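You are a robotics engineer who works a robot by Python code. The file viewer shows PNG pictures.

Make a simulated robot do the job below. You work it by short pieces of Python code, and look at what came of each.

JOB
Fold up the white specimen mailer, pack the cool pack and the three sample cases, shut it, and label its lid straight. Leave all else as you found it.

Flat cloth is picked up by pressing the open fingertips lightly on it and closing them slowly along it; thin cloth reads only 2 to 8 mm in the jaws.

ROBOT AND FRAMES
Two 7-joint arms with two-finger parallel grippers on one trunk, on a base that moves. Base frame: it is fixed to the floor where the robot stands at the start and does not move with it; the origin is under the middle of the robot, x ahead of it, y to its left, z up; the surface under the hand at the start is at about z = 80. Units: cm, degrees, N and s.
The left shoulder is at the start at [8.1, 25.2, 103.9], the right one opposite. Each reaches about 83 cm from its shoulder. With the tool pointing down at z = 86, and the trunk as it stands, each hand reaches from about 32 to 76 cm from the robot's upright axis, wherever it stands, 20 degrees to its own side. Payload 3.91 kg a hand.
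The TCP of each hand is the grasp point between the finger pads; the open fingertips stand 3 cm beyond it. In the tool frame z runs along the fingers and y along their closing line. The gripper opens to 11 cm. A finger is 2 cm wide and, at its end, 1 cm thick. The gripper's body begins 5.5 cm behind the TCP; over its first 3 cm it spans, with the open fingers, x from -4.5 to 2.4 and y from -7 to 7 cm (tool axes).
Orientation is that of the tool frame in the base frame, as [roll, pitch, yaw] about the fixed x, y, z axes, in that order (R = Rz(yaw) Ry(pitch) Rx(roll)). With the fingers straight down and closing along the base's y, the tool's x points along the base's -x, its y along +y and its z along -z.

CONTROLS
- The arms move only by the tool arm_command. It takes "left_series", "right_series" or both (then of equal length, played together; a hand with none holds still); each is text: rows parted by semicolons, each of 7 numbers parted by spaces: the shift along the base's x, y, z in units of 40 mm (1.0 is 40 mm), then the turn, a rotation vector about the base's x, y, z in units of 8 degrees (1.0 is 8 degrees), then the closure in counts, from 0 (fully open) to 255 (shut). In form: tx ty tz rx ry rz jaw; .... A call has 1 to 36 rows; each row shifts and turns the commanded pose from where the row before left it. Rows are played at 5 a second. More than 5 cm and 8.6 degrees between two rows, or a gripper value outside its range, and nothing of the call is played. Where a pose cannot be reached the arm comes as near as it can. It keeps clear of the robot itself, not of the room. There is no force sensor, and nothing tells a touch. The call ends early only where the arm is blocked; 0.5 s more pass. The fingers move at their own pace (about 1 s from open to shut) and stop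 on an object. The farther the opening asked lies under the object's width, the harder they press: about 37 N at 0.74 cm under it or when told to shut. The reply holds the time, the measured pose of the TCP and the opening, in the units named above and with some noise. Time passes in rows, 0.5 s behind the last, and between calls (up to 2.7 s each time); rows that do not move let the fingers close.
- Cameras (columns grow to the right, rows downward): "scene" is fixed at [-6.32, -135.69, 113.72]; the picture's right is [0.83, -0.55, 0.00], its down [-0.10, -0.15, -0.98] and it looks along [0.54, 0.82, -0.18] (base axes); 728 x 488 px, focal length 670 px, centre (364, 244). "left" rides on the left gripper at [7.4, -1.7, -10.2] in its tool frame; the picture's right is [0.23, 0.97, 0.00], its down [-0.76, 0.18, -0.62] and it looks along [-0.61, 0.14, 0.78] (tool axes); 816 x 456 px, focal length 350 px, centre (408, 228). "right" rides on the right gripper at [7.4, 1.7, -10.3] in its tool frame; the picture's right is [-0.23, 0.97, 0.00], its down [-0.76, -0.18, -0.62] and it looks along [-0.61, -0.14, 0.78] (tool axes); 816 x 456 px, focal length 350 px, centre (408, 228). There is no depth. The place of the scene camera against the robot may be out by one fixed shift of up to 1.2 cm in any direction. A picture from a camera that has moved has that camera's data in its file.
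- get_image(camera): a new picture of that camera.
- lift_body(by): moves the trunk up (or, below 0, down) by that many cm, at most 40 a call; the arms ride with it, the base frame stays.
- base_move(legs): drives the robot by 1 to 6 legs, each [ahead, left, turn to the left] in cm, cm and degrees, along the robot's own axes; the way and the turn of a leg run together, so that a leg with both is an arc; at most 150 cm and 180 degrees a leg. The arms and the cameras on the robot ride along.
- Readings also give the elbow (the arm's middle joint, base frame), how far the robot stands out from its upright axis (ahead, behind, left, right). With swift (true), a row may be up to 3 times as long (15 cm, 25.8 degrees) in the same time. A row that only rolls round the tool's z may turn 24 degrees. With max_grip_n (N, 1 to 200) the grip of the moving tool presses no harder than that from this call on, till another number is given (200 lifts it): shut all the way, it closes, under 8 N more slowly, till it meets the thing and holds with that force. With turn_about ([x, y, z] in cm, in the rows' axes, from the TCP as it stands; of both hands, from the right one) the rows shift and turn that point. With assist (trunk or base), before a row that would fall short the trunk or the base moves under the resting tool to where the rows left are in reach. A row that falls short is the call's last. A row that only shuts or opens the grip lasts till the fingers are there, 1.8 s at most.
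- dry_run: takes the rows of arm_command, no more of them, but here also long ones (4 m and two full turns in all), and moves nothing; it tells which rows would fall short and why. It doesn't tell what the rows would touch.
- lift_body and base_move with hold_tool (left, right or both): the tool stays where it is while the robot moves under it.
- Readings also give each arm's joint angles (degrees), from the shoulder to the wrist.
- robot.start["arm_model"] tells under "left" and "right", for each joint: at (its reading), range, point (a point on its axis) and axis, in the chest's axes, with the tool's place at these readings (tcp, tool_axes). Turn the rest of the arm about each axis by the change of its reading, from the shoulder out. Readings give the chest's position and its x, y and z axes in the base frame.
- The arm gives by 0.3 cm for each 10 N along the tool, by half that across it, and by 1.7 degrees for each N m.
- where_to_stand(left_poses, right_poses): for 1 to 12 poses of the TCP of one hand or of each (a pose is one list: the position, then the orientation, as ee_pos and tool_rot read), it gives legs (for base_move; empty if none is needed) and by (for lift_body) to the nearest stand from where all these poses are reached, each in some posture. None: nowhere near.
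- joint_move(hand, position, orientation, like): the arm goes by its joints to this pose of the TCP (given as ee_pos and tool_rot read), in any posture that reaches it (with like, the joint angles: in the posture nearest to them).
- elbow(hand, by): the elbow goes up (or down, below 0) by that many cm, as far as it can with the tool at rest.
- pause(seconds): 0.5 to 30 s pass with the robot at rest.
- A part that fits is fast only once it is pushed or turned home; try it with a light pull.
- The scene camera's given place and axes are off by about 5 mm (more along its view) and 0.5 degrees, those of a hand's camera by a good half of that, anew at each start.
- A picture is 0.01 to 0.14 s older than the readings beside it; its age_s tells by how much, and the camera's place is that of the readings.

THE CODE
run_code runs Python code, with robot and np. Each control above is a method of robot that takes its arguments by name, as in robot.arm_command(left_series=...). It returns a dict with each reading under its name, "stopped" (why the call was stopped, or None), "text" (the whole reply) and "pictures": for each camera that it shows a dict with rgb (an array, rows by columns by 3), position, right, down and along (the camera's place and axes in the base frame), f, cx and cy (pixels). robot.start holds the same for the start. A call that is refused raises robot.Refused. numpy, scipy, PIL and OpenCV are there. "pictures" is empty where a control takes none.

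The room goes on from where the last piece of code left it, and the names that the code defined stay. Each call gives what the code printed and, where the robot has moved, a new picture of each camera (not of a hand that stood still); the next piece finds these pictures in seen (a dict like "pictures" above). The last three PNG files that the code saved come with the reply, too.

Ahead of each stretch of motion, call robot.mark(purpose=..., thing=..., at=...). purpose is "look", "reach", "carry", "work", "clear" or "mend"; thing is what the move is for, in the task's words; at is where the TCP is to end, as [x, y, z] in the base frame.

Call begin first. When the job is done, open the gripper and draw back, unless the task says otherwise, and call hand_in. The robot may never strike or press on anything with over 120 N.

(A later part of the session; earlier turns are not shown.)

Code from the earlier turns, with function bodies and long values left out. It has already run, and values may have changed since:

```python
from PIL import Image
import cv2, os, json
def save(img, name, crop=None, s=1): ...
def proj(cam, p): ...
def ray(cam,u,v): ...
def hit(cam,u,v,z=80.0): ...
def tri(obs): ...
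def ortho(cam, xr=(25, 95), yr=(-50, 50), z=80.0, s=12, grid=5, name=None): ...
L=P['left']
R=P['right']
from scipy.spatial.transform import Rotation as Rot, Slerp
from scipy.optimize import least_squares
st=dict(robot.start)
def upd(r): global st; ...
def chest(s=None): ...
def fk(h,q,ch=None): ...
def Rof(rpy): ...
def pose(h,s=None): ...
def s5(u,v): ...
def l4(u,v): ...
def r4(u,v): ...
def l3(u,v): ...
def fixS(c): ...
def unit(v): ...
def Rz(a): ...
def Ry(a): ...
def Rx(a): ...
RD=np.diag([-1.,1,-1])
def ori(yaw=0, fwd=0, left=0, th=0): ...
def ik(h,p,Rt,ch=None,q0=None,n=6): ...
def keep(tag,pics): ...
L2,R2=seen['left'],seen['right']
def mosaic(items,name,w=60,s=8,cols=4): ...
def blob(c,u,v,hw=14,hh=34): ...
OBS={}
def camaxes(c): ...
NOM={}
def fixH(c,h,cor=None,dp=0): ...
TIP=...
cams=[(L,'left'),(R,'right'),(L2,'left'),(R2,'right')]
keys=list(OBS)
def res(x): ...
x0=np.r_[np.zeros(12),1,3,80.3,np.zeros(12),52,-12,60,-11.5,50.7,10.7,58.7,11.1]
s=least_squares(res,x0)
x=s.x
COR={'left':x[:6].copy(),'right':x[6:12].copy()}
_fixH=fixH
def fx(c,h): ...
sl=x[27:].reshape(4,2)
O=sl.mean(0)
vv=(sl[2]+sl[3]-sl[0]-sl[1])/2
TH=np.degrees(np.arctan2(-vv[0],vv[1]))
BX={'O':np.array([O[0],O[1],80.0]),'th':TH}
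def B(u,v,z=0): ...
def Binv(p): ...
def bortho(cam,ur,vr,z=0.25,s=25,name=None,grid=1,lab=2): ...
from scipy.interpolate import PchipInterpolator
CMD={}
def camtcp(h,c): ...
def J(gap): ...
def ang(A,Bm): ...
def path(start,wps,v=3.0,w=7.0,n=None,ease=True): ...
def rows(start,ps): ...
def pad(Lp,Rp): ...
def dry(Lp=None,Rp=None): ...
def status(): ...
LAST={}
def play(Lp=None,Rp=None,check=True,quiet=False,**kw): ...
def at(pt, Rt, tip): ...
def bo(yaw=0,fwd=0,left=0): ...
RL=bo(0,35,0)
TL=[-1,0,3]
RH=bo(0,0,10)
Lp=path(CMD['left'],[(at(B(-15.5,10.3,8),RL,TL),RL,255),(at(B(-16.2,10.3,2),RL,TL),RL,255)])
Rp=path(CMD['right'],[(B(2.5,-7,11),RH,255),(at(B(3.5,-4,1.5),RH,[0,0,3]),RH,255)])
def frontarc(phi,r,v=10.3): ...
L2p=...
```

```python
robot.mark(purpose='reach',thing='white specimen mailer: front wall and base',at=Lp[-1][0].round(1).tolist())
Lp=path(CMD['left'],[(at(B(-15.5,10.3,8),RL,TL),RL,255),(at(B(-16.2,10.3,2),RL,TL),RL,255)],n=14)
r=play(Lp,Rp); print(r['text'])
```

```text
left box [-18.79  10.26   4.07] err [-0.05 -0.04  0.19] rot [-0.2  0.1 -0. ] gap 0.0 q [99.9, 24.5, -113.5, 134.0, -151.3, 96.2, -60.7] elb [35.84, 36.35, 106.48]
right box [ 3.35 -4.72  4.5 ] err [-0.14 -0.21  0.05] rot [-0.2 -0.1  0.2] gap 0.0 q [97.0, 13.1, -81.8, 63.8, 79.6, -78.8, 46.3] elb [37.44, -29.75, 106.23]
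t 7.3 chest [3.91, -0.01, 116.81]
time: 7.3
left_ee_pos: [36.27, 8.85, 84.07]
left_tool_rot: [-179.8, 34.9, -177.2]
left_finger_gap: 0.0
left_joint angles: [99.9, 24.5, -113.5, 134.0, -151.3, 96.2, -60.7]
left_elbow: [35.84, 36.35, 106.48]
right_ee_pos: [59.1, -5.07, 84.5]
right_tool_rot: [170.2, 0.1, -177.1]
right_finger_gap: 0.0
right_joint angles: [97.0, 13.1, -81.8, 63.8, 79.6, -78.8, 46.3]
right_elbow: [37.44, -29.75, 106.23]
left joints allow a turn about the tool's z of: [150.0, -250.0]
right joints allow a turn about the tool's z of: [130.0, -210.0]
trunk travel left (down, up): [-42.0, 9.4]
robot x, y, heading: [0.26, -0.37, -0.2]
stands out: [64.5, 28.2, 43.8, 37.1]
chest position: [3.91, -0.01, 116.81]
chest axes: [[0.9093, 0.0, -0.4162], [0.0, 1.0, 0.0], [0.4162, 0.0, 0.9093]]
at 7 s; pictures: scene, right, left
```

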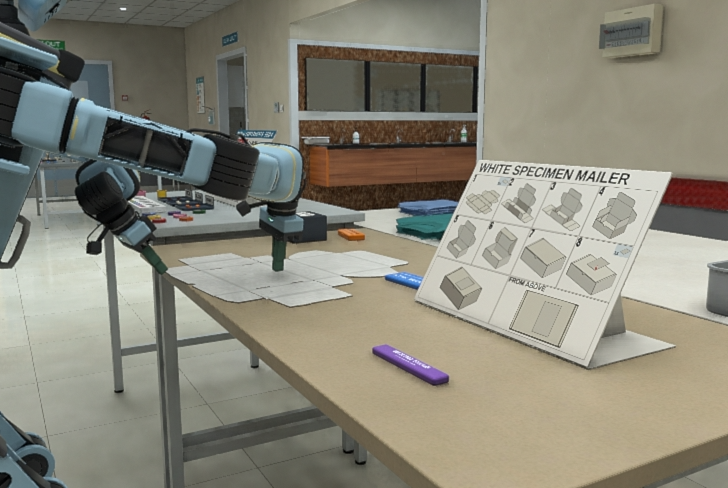

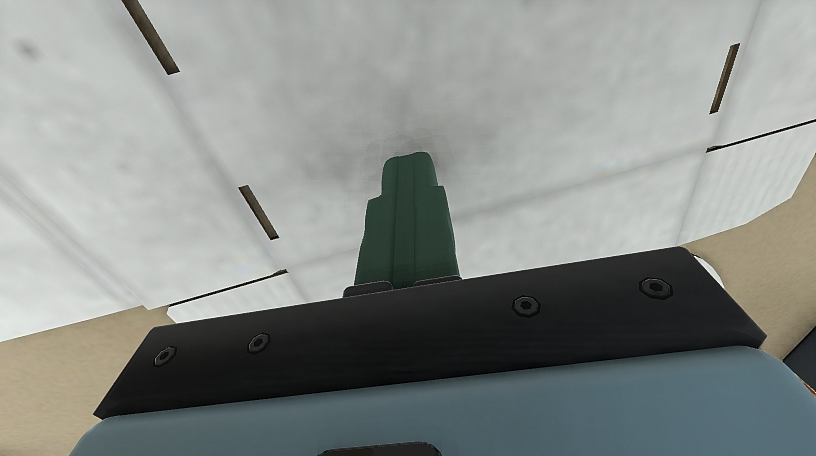

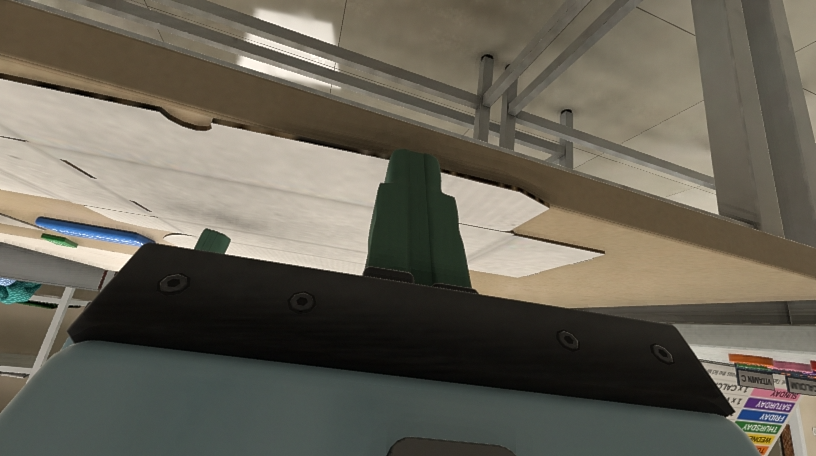

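```python
keep('near',seen)
Z0=0.2
PAN={'base':(None,None,None,[(-7.6,-12.05),(-7.6,12.05),(7.6,12.05),(7.6,-12.05)])}
for nm,s_ in(('F',-1),('B',1)):
    PAN[nm]=('base',(s_*7.6,0),(0,-s_),[(s_*7.6,-11.7),(s_*7.6,11.7),(s_*15.0,11.7),(s_*15.0,-11.7)])
    for sd,t in(('l',1),('r',-1)):
        PAN[nm+sd]=(nm,(0,t*11.7),(t,0),[(s_*a,t*b) for a,b in[(7.9,11.7),(7.9,18.5),(8.3,18.9),(13.3,18.9),(14.5,16.5),(14.85,11.7)]])
PAN['lid']=('B',(15.05,0),(0,-1),[(15.05,-10.95),(15.05,10.95),(30.15,10.95),(30.15,-10.95)])
PAN['T']=('lid',(30.15,0),(0,-1),[(30.15,-10.55),(35,-10.55),(36.6,-9.8),(37.3,-8.2),(37.3,8.2),(36.6,9.8),(35,10.55),(30.15,10.55)])
for sd,t in(('l',1),('r',-1)):
    PAN['W'+sd]=('lid',(0,t*10.95),(t,0),[(a,t*b) for a,b in[(15.25,10.95),(16,13),(18,15.2),(21.6,17.45),(27.3,17.45),(29.6,10.95)]])
    PAN['O'+sd]=('base',(0,t*12.05),(t,0),[(-7.75,t*12.05),(-7.75,t*19.55),(7.75,t*19.55),(7.75,t*12.05)])
    PAN['S'+sd]=('O'+sd,(0,t*19.55),(t,0),[(-7.35,t*19.55),(-7.35,t*20.15),(7.35,t*20.15),(7.35,t*19.55)])
    PAN['I'+sd]=('S'+sd,(0,t*20.15),(t,0),[(-7.35,t*20.15),(-7.05,t*27.5),(7.05,t*27.5),(7.35,t*20.15)])
A={k:0.0 for k in PAN}
def ptf(nm,A):
    par,p,ax,_=PAN[nm]
    if par is None:
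        Rb=Rx(A.get('roll',0))@Ry(A.get('pitch',0))
        return Rb,np.array([A.get('du',0),A.get('dv',0),Z0+A.get('dz',0)])
    Rp_,tp=ptf(par,A); Rh=Rot.from_rotvec(np.r_[ax,0]*np.radians(A[nm])).as_matrix(); p=np.r_[p,0.]
    return Rp_@Rh, tp+Rp_@(p-Rh@p)
def PP(nm,u,v,n=0,a=None):
    Rm,t=ptf(nm,a or A); return B(*(Rm@np.array([u,v,n],float)+t))
def seg3(im,cam,a,b,col,s,off):
    ts=np.linspace(0,1,12)[:,None]; Q=a+(b-a)*ts; ok=(Q-cam['position'])@cam['along']>1
    uv=(proj(cam,Q)-off+.5)*s-.5
    for i in range(11):
        if ok[i] and ok[i+1] and np.abs(uv[i:i+2]).max()<1e4: cv2.line(im,tuple((uv[i]*8).astype(int)),tuple((uv[i+1]*8).astype(int)),col,1,cv2.LINE_AA,3)
def over(cam,name,a=None,crop=None,s=1.6,only=None,flip=False,extra=()):
    im=np.asarray(cam['rgb']).astype(np.uint8); off=np.zeros(2)
    if crop: im=im[crop[1]:crop[3],crop[0]:crop[2]]; off=np.array(crop[:2],float)
    im=np.ascontiguousarray(cv2.resize(im,None,fx=s,fy=s,interpolation=cv2.INTER_CUBIC))
    for nm in (only if only is not None else PAN):
        Q=[PP(nm,u,v,0,a) for u,v in PAN[nm][3]]
        for i in range(len(Q)): seg3(im,cam,Q[i],Q[(i+1)%len(Q)],(255,0,0),s,off)
        if nm=='base':
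            for su in(-1,1):
                for sv in(-1,1): seg3(im,cam,PP(nm,su*2.45,sv*11.38,0,a),PP(nm,su*5.6,sv*11.38,0,a),(0,160,255),s,off)
    for p,q in extra: seg3(im,cam,np.asarray(p,float),np.asarray(q,float),(0,255,0),s,off)
    if flip: im=im[::-1,::-1]
    Image.fromarray(im).save(name)
def cam(h): return fx(seen[h],h)
edge=[(B(-12.85+0.132*(-30-19),-30,0.05),B(-12.85+0.132*20,39,0.05))]
over(cam('left'),'a.png',extra=edge); over(cam('right'),'b.png'); over(cam('scene'),'c.png',crop=(60,130,430,320),s=4)
```

```text
at 7 s; pictures: a.png, b.png, c.png
```

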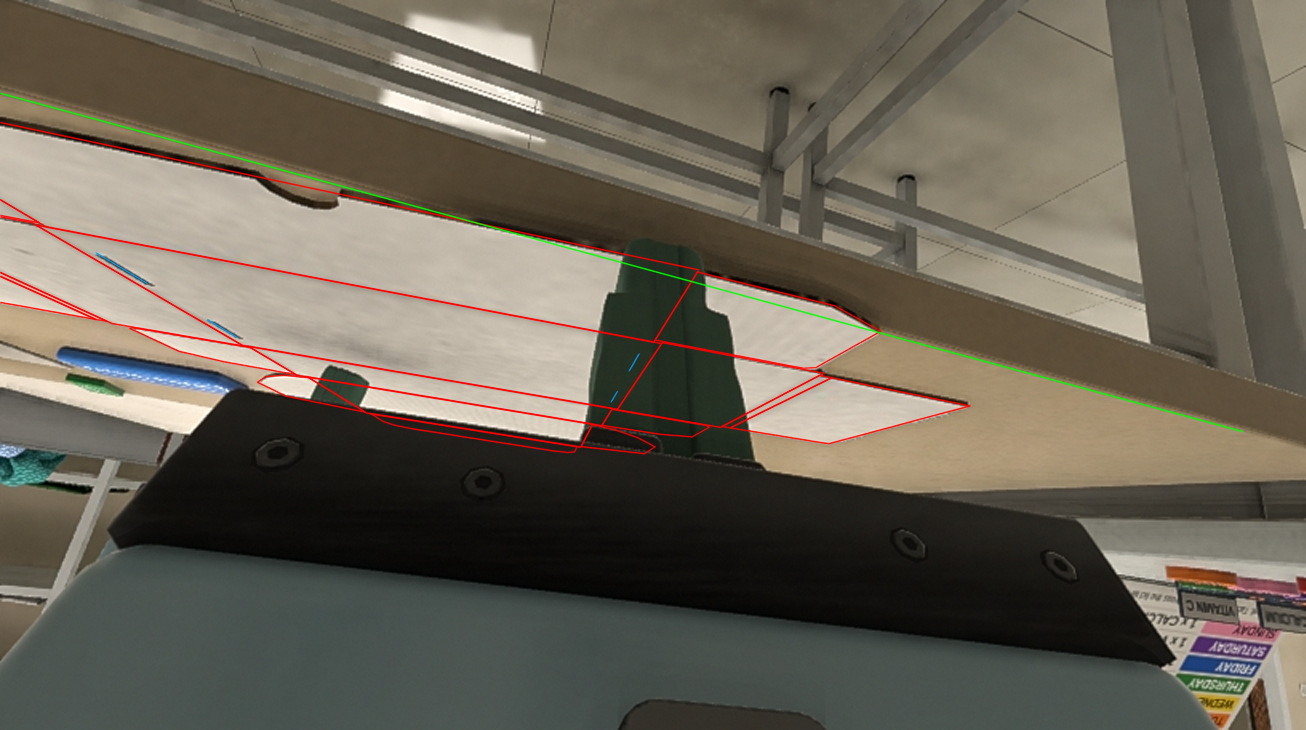

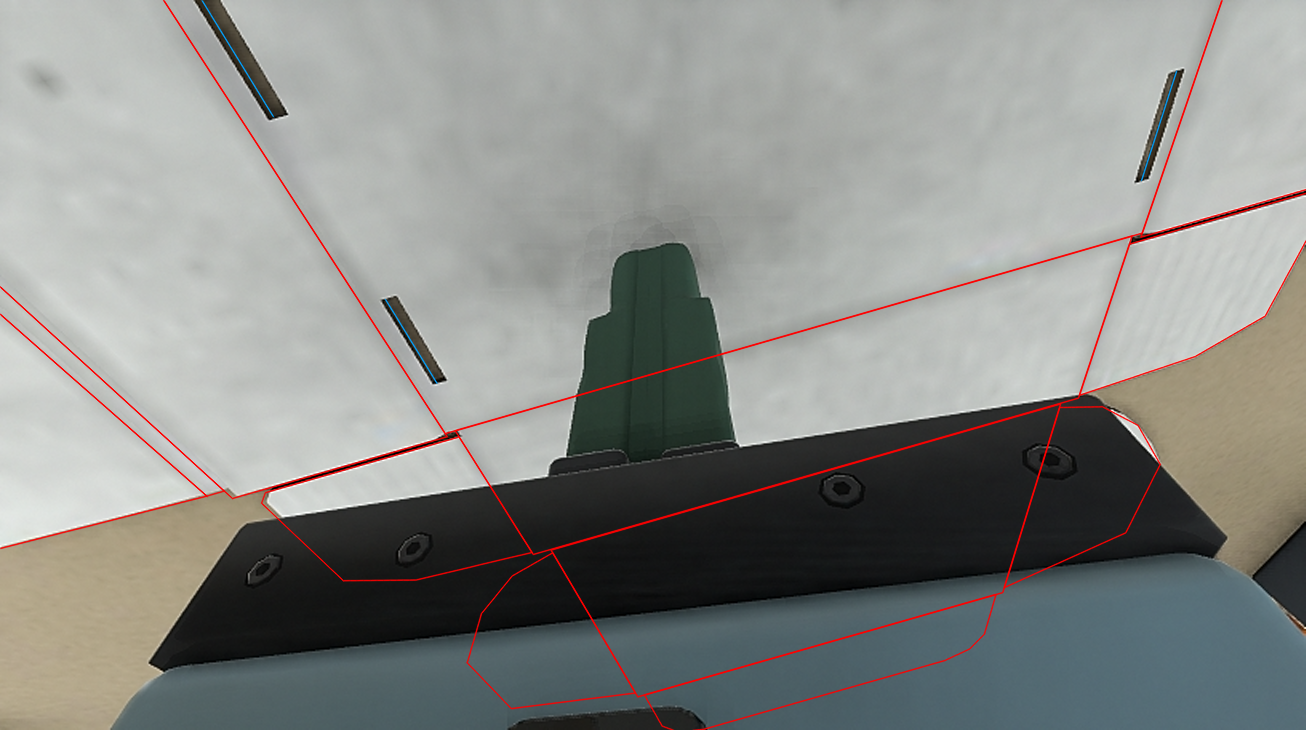

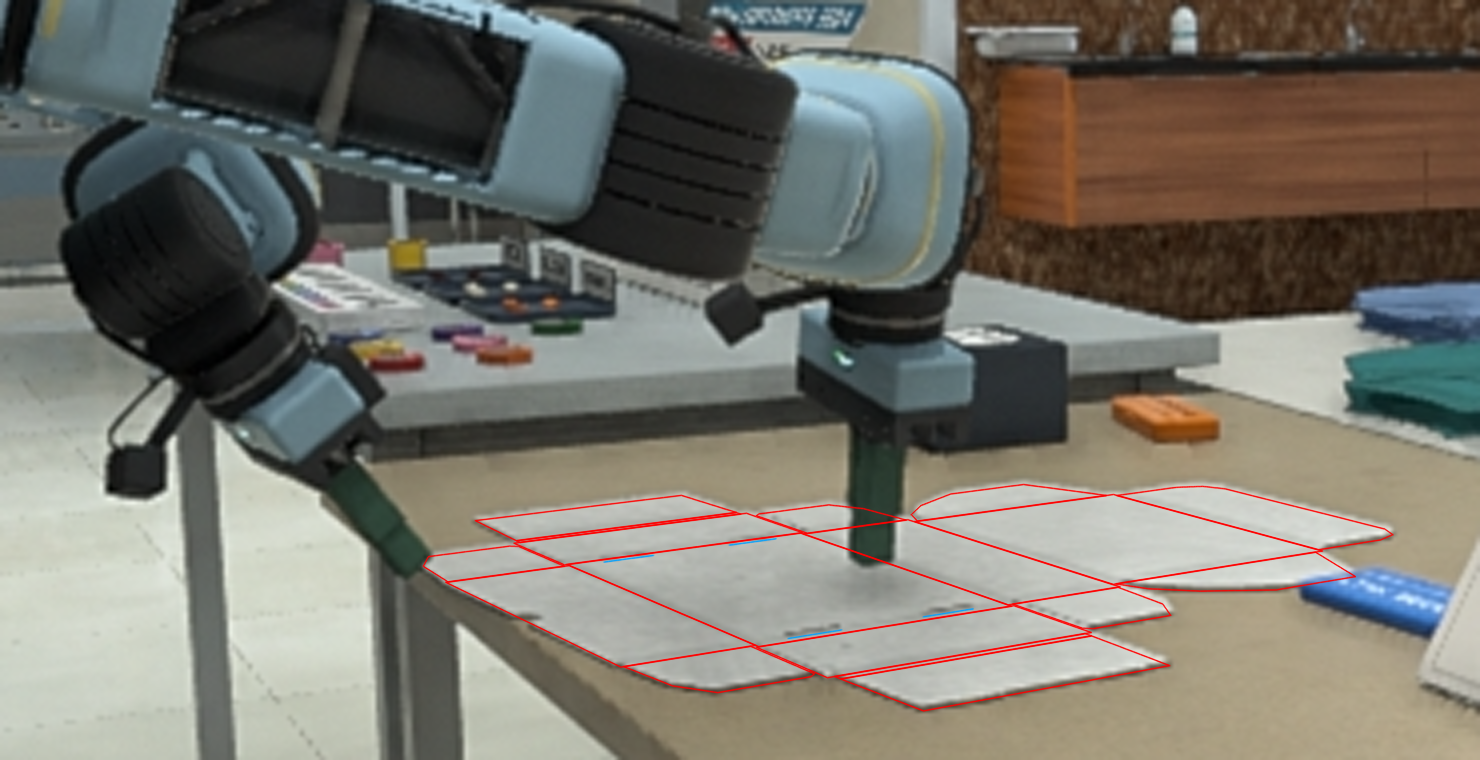

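```python
Rp=path(CMD['right'],[(at(B(3.5,-4,-0.15),RH,[0,0,3]),RH,255)],n=3)
Lp=path(CMD['left'],[(at(B(-16.2,10.3,-0.5),RL,TL),RL,255),(at(B(-14.6,10.3,-1.0),RL,TL),RL,255)],n=4)
robot.mark(purpose='work',thing='white specimen mailer: fold the front wall up',at=at(frontarc(50,5.9),RL,TL).round(1).tolist())
Lp+=path(Lp[-1],[(at(B(-14.6,10.3,0.5),RL,TL),RL,255)]+[(at(frontarc(f,r),RL,TL),RL,255) for f,r in[(15,6.6),(32,6.1),(50,5.9)]],v=1.0)
r=play(Lp,Rp)
for h in('left','right'): print(h,(camtcp(h,r['pictures'][h])-CMD[h][0]).round(2),(fk(h,st[h+'_joint angles'])[0]-CMD[h][0]).round(2))
```

```text
left box [-14.04  10.25   6.5 ] err [-0.1  -0.06  0.1 ] rot [-0.1  0.5 -0.1] gap 0.0 q [105.1, 27.4, -109.5, 130.0, -144.7, 90.4, -67.3] elb [36.38, 38.2, 109.66]
right box [ 3.87 -4.42  3.48] err [0.36 0.12 0.68] rot [ 0.1 -0.9  0.1] gap 0.0 q [96.1, 12.1, -81.8, 61.8, 78.6, -77.2, 45.3] elb [37.23, -29.43, 106.07]
t 10.1 chest [3.88, 0.03, 116.81]
Traceback (most recent call last):
  File "code18", line 7, in <module>
    for h in('left','right'): print(h,(camtcp(h,r['pictures'][h])-CMD[h][0]).round(2),(fk(h,st[h+'_joint angles'])[0]-CMD[h][0]).round(2))
                                                ~~~~~~~~~~~~~^^^
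KeyError: 'left'
at 10 s; pictures: scene, right, left
```

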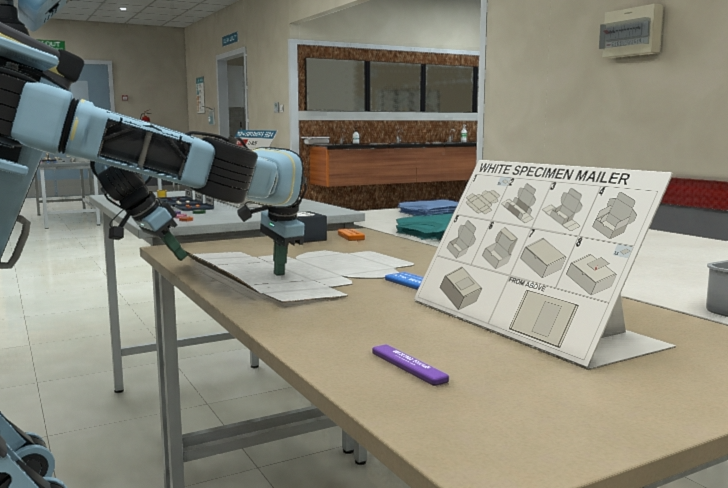

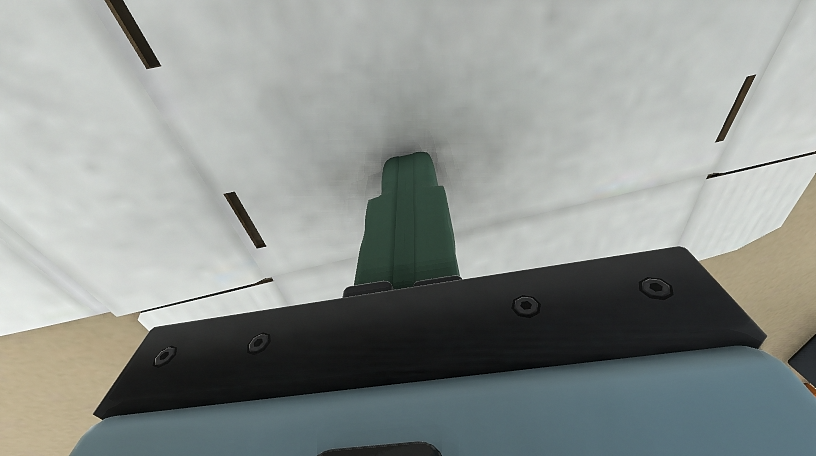

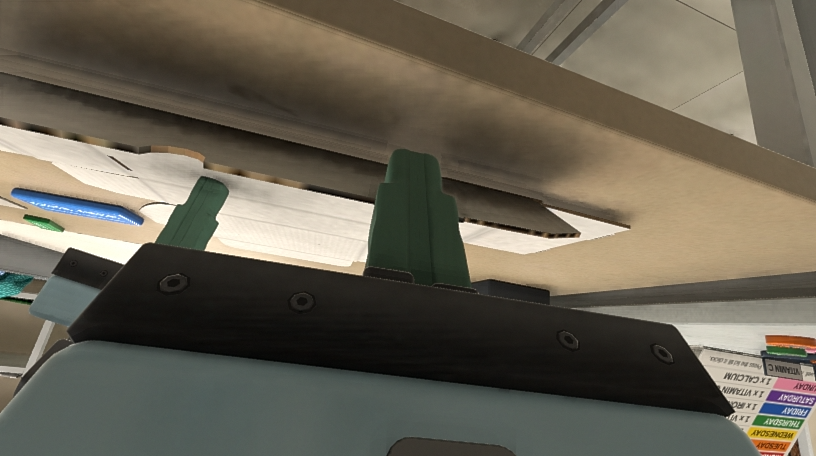

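```python
keep('f50',seen)
A['F']=35
over(cam('left'),'a.png',only=[],flip=False,s=1.7); over(cam('right'),'b.png'); over(cam('scene'),'c.png',crop=(140,200,430,320),s=5,only=[])
```

```text
at 10 s; pictures: a.png, b.png, c.png
```

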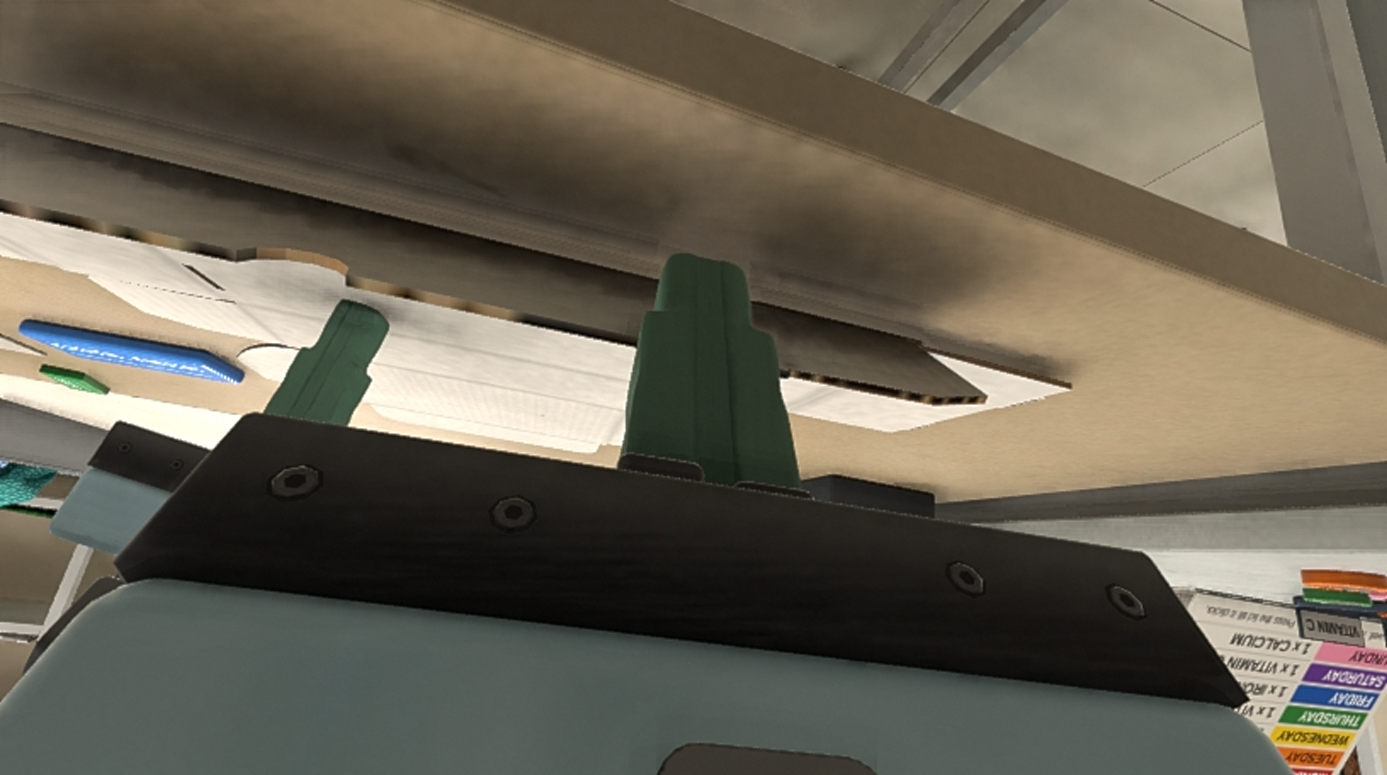

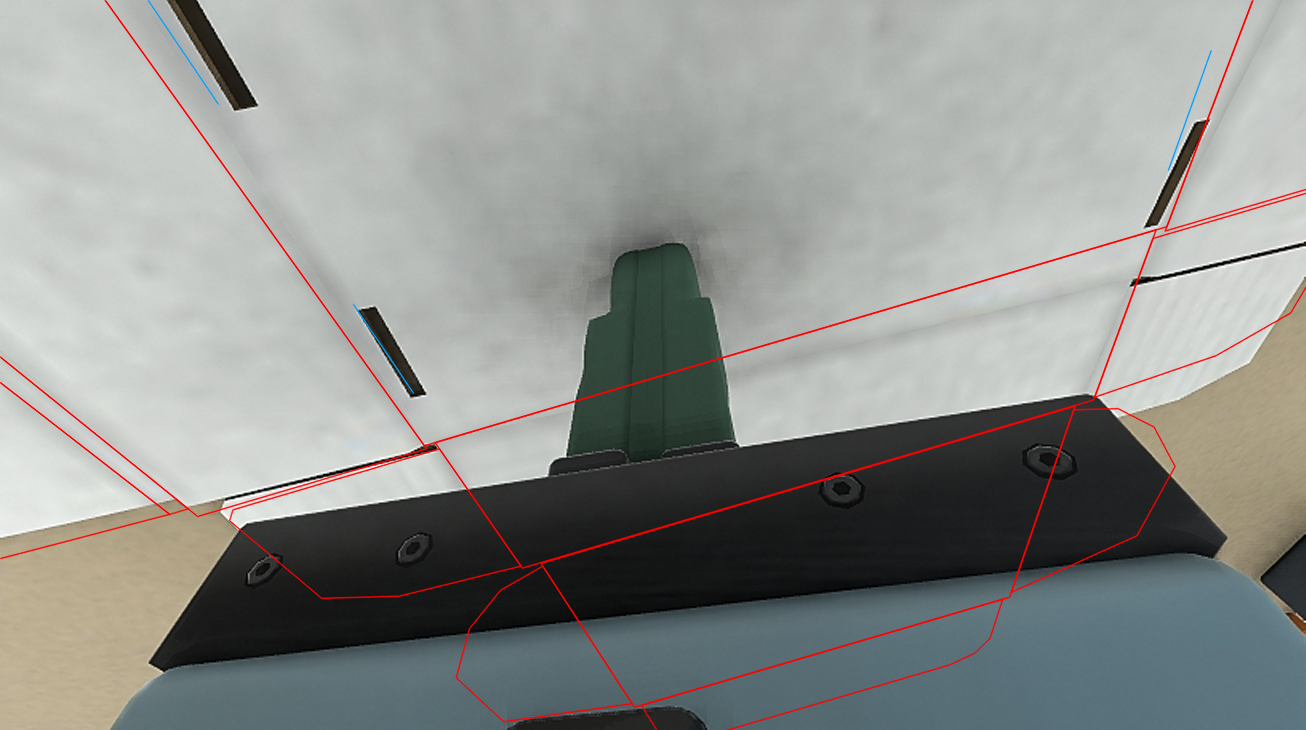

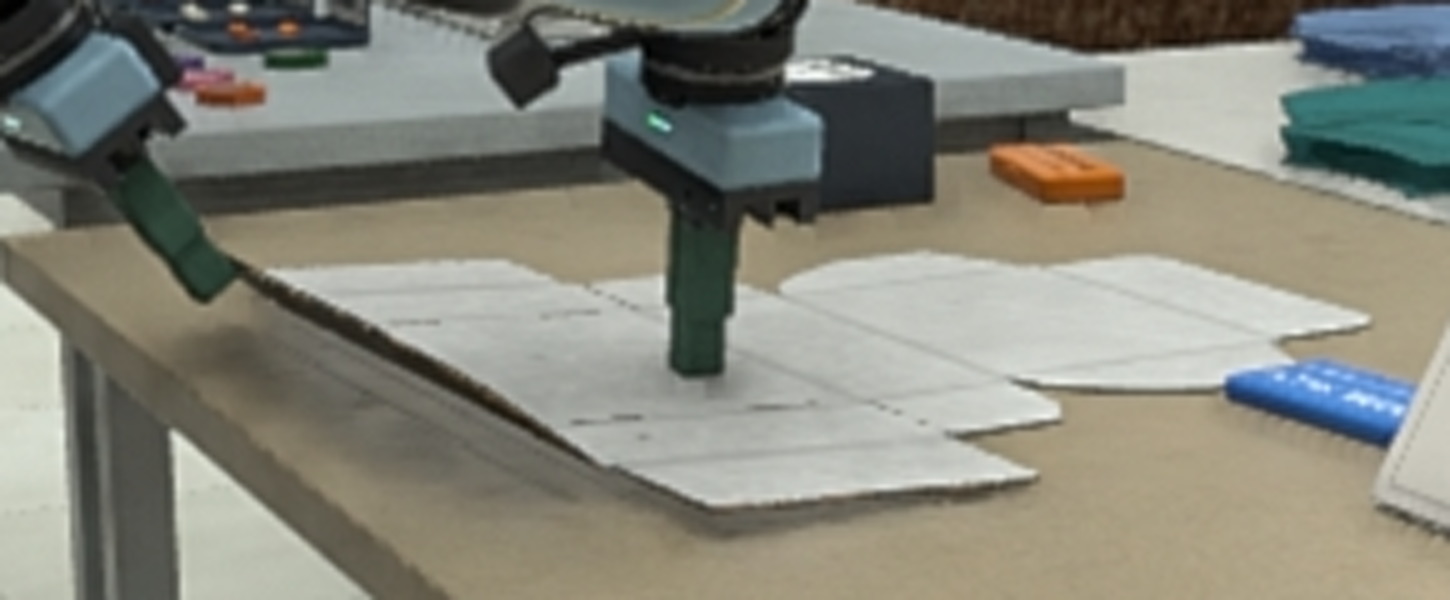

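```python
def fit(obs,free,a0=None,prior=None,show=True):
    a=dict(a0 or A); O0=BX['O'].copy(); th0=BX['th']
    def setp(x):
        BX['O']=O0.copy(); BX['th']=th0
        for k,v in zip(free,x):
            if k=='x': BX['O'][0]=v
            elif k=='y': BX['O'][1]=v
            elif k=='th': BX['th']=v
            else: a[k]=v
    x0=np.array([O0[0] if k=='x' else O0[1] if k=='y' else th0 if k=='th' else a.get(k,0) for k in free],float)
    def f(x):
        setp(x); o=[]
        for ob in obs:
            c,nm,uv,px=ob[:4]
            if len(np.shape(uv))==2: # pixel lies on the line between two model points
                p,q=[proj(c,PP(nm,*w,a=a)) for w in uv]; d=unit(q-p); e=np.array(px)-p; o.append(e[0]*d[1]-e[1]*d[0])
            else: o+=list(proj(c,PP(nm,*uv,a=a))-px)
        o+=list((x-x0)*0.01)
        return np.array(o)
    s=least_squares(f,x0,loss='soft_l1',f_scale=2); setp(s.x)
    if show: print({k:round(float(v),2) for k,v in zip(free,s.x)},'res',s.fun[:-len(free)].round(1))
    return a
def px(u,v,s,off=(0,0)): return ((u+.5)/s-.5+off[0],(v+.5)/s-.5+off[1])
cl,cr,cs=cam('left'),cam('right'),cam('scene')
BX0=dict(O=BX['O'].copy(),th=BX['th'])
so=(140,200)
obs=[(cr,'base',(-2.45,-11.38),px(247,108,1.6)),(cr,'base',(2.45,-11.38),px(367,308,1.6)),(cr,'base',(5.6,-11.38),px(418,396,1.6)),(cr,'base',(2.45,11.38),px(1202,121,1.6)),(cr,'base',(5.6,11.38),px(1150,226,1.6)),
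(cr,'base',(7.85,11.75),px(1131,284,1.6)),
(cs,'Ir',(-7.05,-27.5),px(708,507,5,so)),(cs,'Ir',(7.05,-27.5),px(1036,477,5,so)),(cl,'Il',(-7.05,27.5),px(1071,387,1.7)),(cl,'Il',(7.05,27.5),px(892,432,1.7)),
(cs,'base',(-4,-11.38),px(607,419,5,so)),(cs,'base',(-4,11.38),px(415,322,5,so)),
(cl,'Fl',(-13.3,18.9),px(985,403,1.7)),(cl,'Fl',(-14.5,16.5),px(936,405,1.7)),(cl,'F',[(-15,-3),(-15,11)],px(500,322,1.7)),(cl,'F',[(-15,-11),(-15,11)],px(100,234,1.7)),
(cs,'Br',(13.3,-18.9),px(1061,415,5,so)),(cs,'T',(36.6,-9.8),px(1370,318,5,so))]
a=fit(obs,['x','y','th','pitch','roll','dz','F','B','Ol','Or'])
print(Binv(PP('base',2.5,-4,a=a)),Binv(PP('base',-7.6,0,a=a)),Binv(PP('base',7.6,0,a=a)),Binv(PP('F',-15,10,a=a)))
for h in('left','right'): print(h,(camtcp(h,seen[h])-CMD[h][0]).round(2),(fk(h,st[h+'_joint angles'])[0]-CMD[h][0]).round(2))
print(Binv(CMD['left'][0]+CMD['left'][1]@TL),Binv(CMD['right'][0]+CMD['right'][1]@[0,0,3]))
over(cl,'a.png',a); over(cs,'c.png',a,crop=(140,200,430,320),s=5)
```

```text
{'x': 56.47, 'y': 0.02, 'th': -1.45, 'pitch': 2.6, 'roll': -0.14, 'dz': 0.31, 'F': 37.29, 'B': 3.4, 'Ol': -0.02, 'Or': 1.32} res [ 0.  -0.5 -0.4  0.6  0.2  0.5 -1.  -0.2  0.1 -0.1  0.2  0.2  1.6  0.4
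  0.8 -0.4  0.1 -0.1 -0.7  0.2  1.2  1.4 -0.   1.8  0.5  0.7  1.2  1.
 -1.3  0.5 -0.1  1.   0.4 -0.2]
[ 2.49742002 -4.00027111  0.40341274] [-7.59215686e+00  8.62083245e-04  8.52157092e-01] [ 7.59215686e+00 -8.62083245e-04  1.61784972e-01] [-13.27001492  10.01268305   5.57289525]
left [-0.04 -0.03  0.04] [-0.16  0.07  0.22]
right [0.52 0.32 0.74] [0.32 0.2  0.84]
[-13.04549147   8.89598093   4.51966221] [ 2.84553669 -4.28545294 -0.15      ]
at 10 s; pictures: a.png, c.png
```

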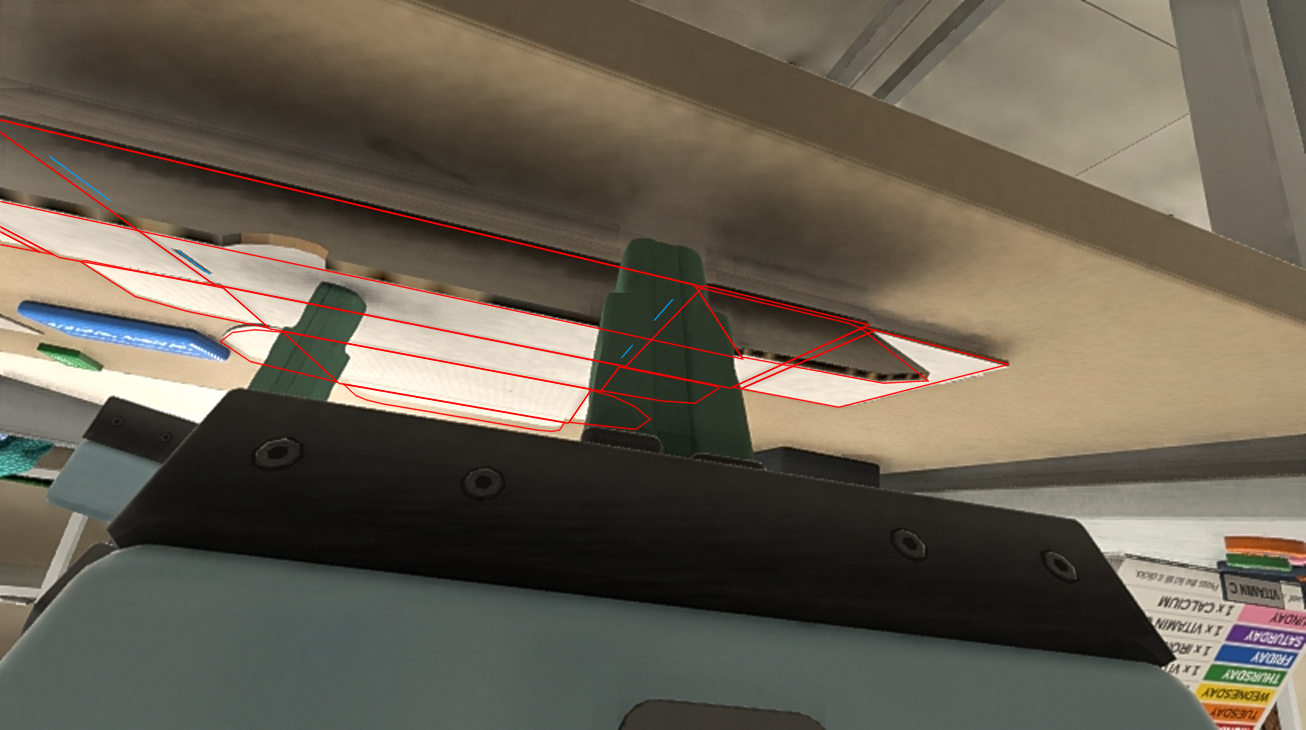

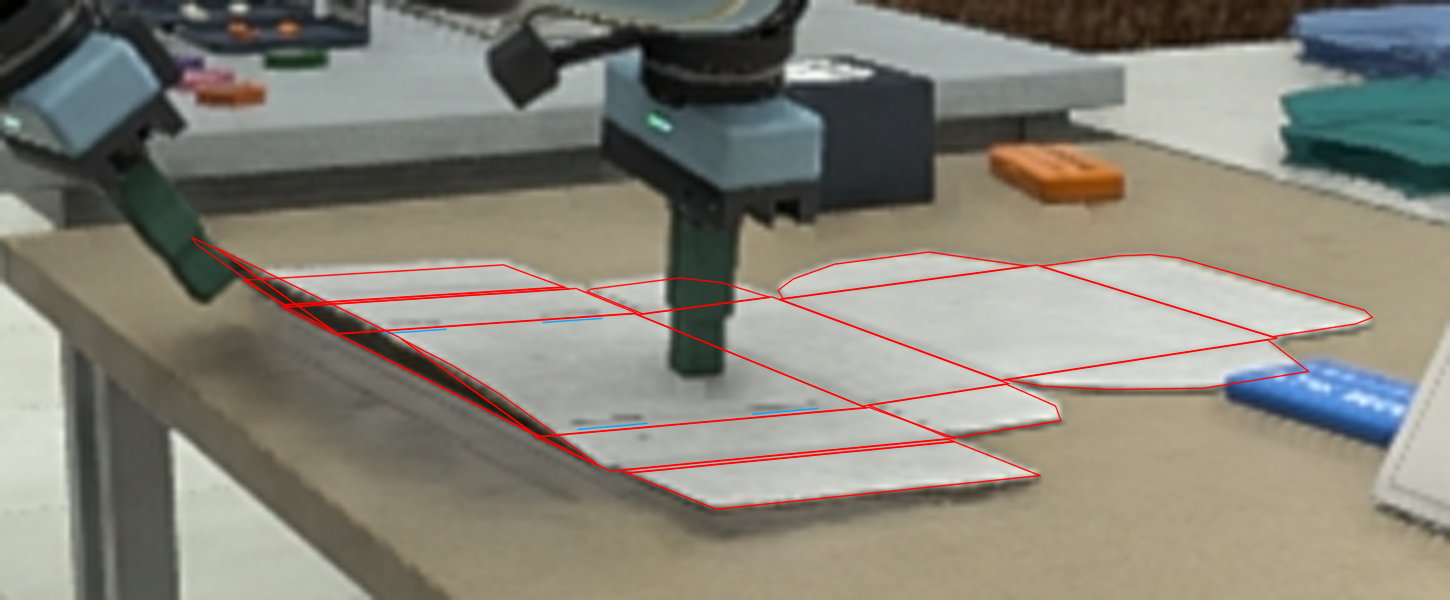

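```python
A.update({k:0 for k in A}); A['F']=45
def farc(phi,r,v): return B(-7.6-r*np.cos(np.radians(phi)),v,0.2+r*np.sin(np.radians(phi)))
w=[B(-12.45,8.9,4.5),B(-11.75,8.9,5.05),B(-11.08,8.9,5.5)]+[farc(f,r,8.9) for f,r in[(70,6.3),(82,6.22),(95,6.15)]]
Lp=path(CMD['left'],[(at(p,RL,TL),RL,255) for p in w],v=0.8)
Rp=path(CMD['right'],[(CMD['right'][0]+[0,0,-0.3],RH,255)],n=2)
robot.mark(purpose='work',thing='white specimen mailer: fold the front wall up',at=Lp[-1][0].round(1).tolist())
r=play(Lp,Rp)
```

```text
left box [-9.82  8.66  8.45] err [-0.22 -0.05  0.24] rot [-0.2  0.2 -0.1] gap 0.0 q [108.5, 28.3, -106.2, 121.5, -139.4, 83.6, -75.6] elb [36.07, 38.41, 111.79]
right box [ 3.17 -4.64  3.38] err [0.29 0.16 0.88] rot [ 0.1 -0.9  0.1] gap 0.0 q [95.8, 12.1, -81.8, 61.8, 78.5, -77.0, 45.2] elb [37.49, -29.37, 105.65]
t 12.5 chest [3.93, 0.04, 116.69]
at 13 s; pictures: scene, left
```

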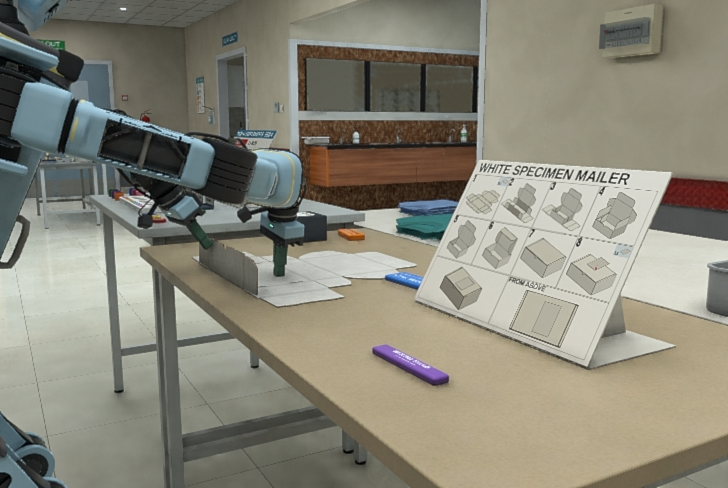

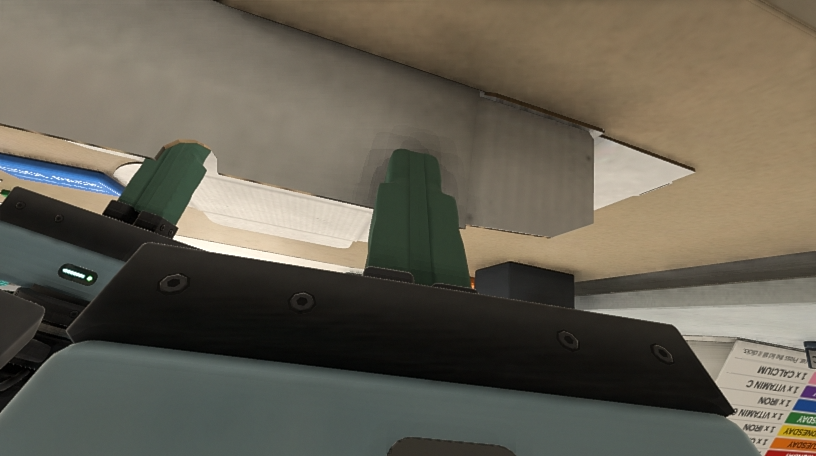

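```python
keep('f95',seen)
A['F']=92
cr=fx(robot.get_image(camera='right')['pictures']['right'],'right')
cl,cs=cam('left'),cam('scene')
over(cl,'a.png'); over(cr,'b.png'); over(cs,'c.png',crop=(140,170,430,320),s=5)
```

```text
at 13 s; pictures: a.png, b.png, c.png
```

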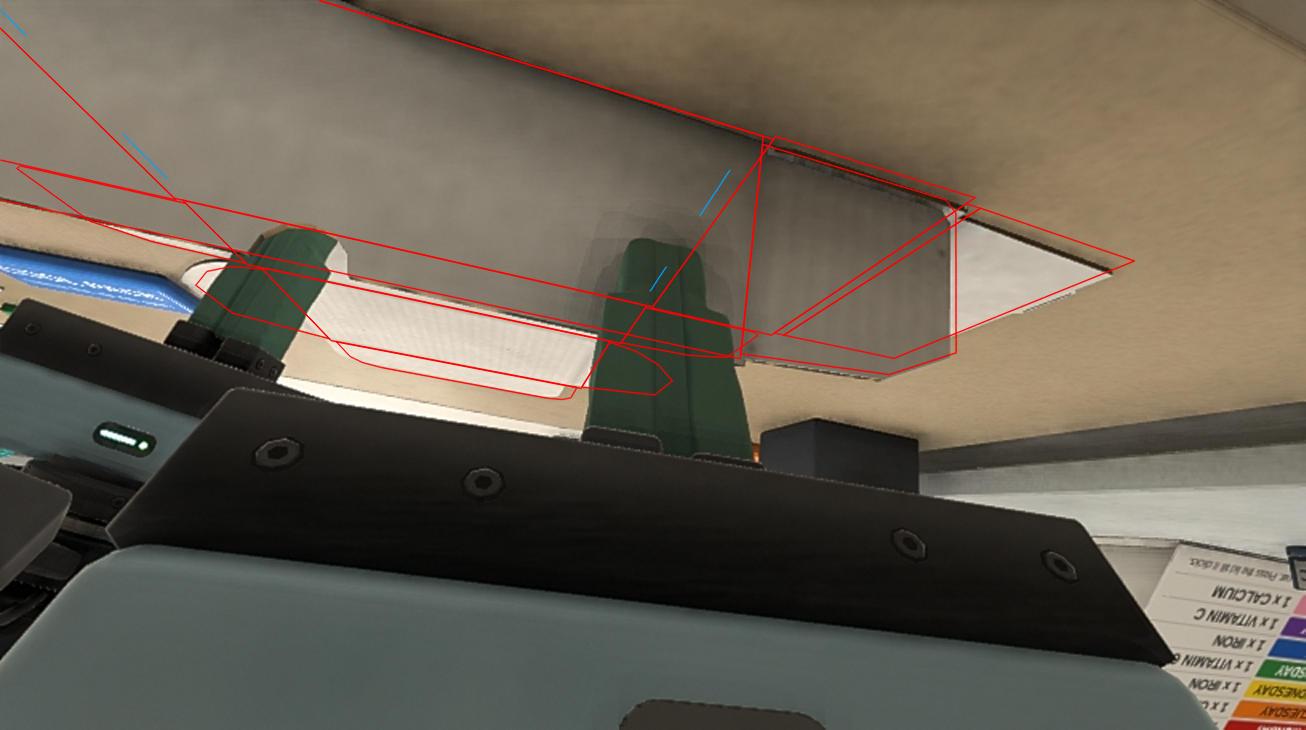

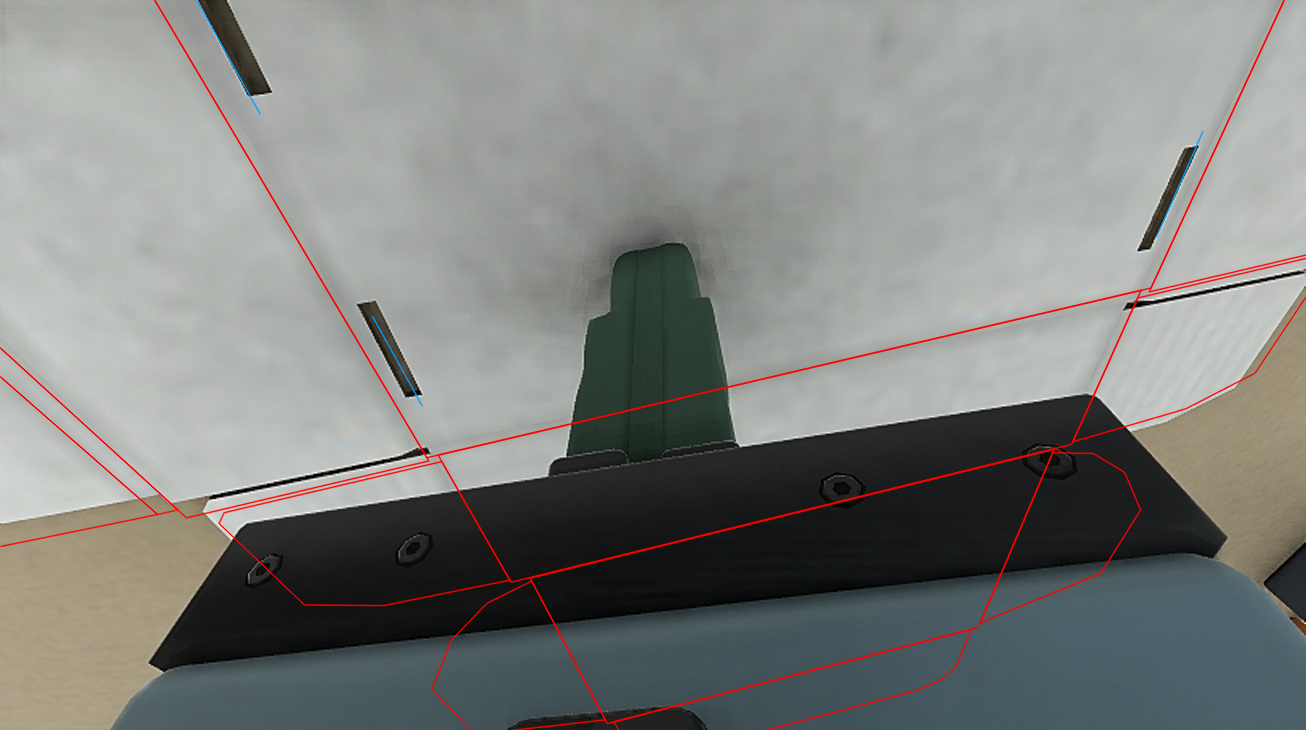

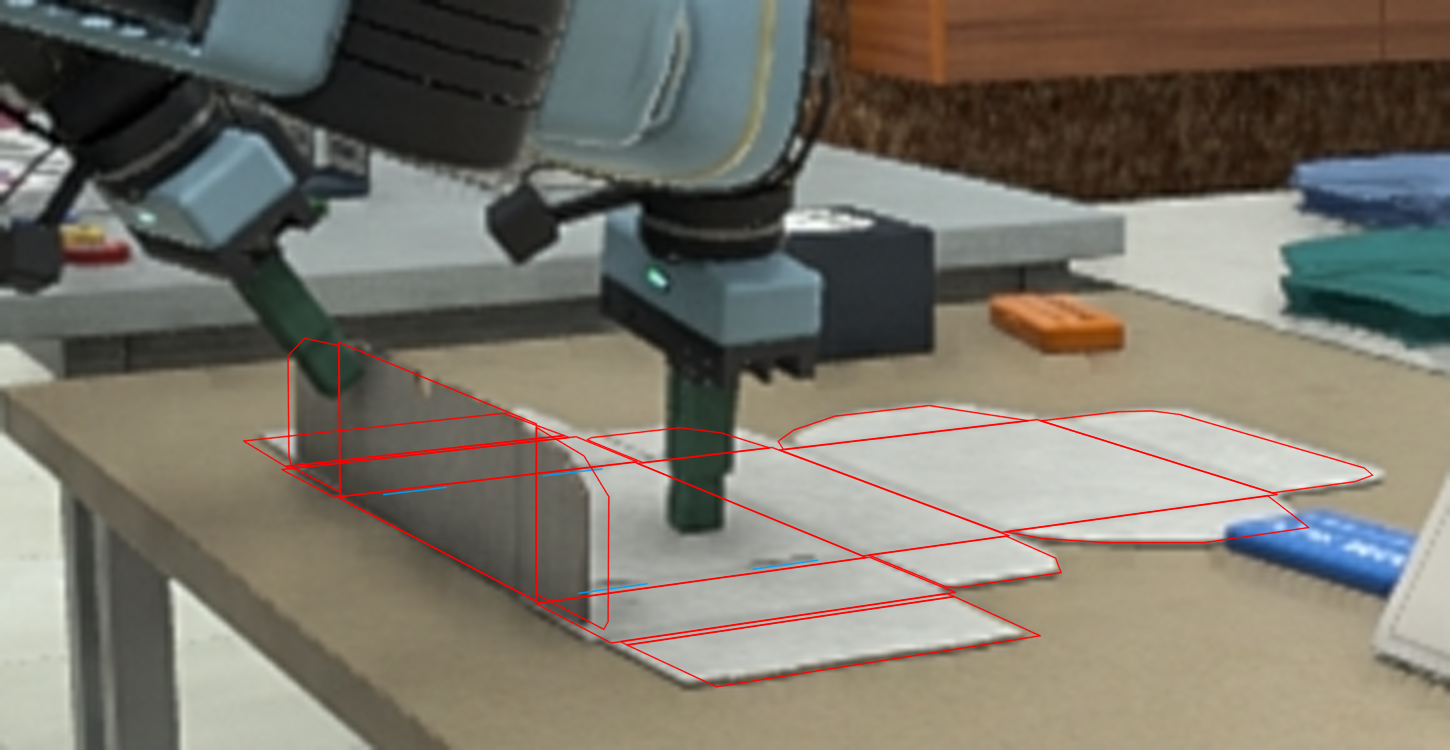

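```python
so=(140,170)
obs=[(cr,'base',(-2.45,-11.38),px(260,94,1.6)),(cr,'base',(2.45,-11.38),px(367,303,1.6)),(cr,'base',(5.6,-11.38),px(413,395,1.6)),(cr,'base',(2.45,11.38),px(1191,147,1.6)),(cr,'base',(5.6,11.38),px(1144,250,1.6)),
(cr,'base',(7.85,11.75),px(1125,307,1.6)),(cs,'Ir',(-7.05,-27.5),px(690,686,5,so)),(cl,'Il',(-7.05,27.5),px(1112,272,1.6)),(cl,'Fl',(-13.3,18.9),px(950,356,1.6)),(cl,'Fl',(-14.5,16.5),px(880,380,1.6))]
A=fit(obs,['x','y','th','F','dz'])
A['dz']=0
print(Binv(CMD['left'][0]+CMD['left'][1]@TL))
vL=Binv(CMD['left'][0]+CMD['left'][1]@TL)[1]
Lp=path(CMD['left'],[(at(farc(f,r,vL),RL,TL),RL,255) for f,r in[(103,6.15),(114,6.12),(126,6.1)]],v=0.8)
robot.mark(purpose='work',thing='white specimen mailer: crease the front wall past square',at=Lp[-1][0].round(1).tolist())
play(Lp)
over(fx(robot.get_image(camera='scene')['pictures']['scene'],'scene'),'c.png',dict(A,F=125),crop=(140,170,430,320),s=5)
over(fx(robot.get_image(camera='left')['pictures']['left'],'left'),'b.png',dict(A,F=125))
Lp=path(CMD['left'],[(at(farc(f,r,vL),RL,TL),RL,255) for f,r in[(110,6.15),(95,6.2),(80,6.4),(70,6.9)]],v=1.2)
robot.mark(purpose='clear',thing='white specimen mailer: front wall',at=Lp[-1][0].round(1).tolist())
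play(Lp)
```

```text
{'x': 56.54, 'y': 0.08, 'th': -3.45, 'F': 92.3, 'dz': -0.09} res [ 0.1 -0.2 -0.5 -0.1  0.3  0.6  0.1  0.2 -0.3 -0.2  0.4  0.5  0.1  0.8
  0.4 -0.6 -2.4  1.2  2.  -1. ]
[-7.43518067  8.575817    6.32659739]
left box [-6.66  8.4   7.2 ] err [-0.12  0.1   0.18] rot [-0.3 -0.1 -0.1] gap 0.0 q [107.7, 27.2, -106.1, 114.0, -139.6, 78.8, -79.5] elb [36.44, 38.02, 111.35]
right box [ 3.26 -4.6   3.38] err [0.28 0.16 0.88] rot [ 0.  -0.8  0.1] gap 0.0 q [95.8, 12.1, -81.8, 61.8, 78.5, -77.0, 45.2] elb [37.49, -29.37, 105.65]
t 14.2 chest [3.92, 0.04, 116.69]
left box [-12.55   8.36   8.65] err [-0.06  0.06  0.08] rot [-0.2  0.2 -0. ] gap 0.0 q [107.9, 28.6, -106.2, 126.1, -140.5, 87.2, -72.7] elb [36.14, 38.78, 111.39]
right box [ 3.26 -4.6   3.38] err [0.28 0.16 0.88] rot [ 0.1 -0.9  0.1] gap 0.0 q [95.9, 12.1, -81.8, 61.8, 78.5, -77.1, 45.2] elb [37.49, -29.37, 105.65]
t 15.9 chest [3.95, 0.04, 116.69]
at 16 s; pictures: scene, left, c.png, b.png
```

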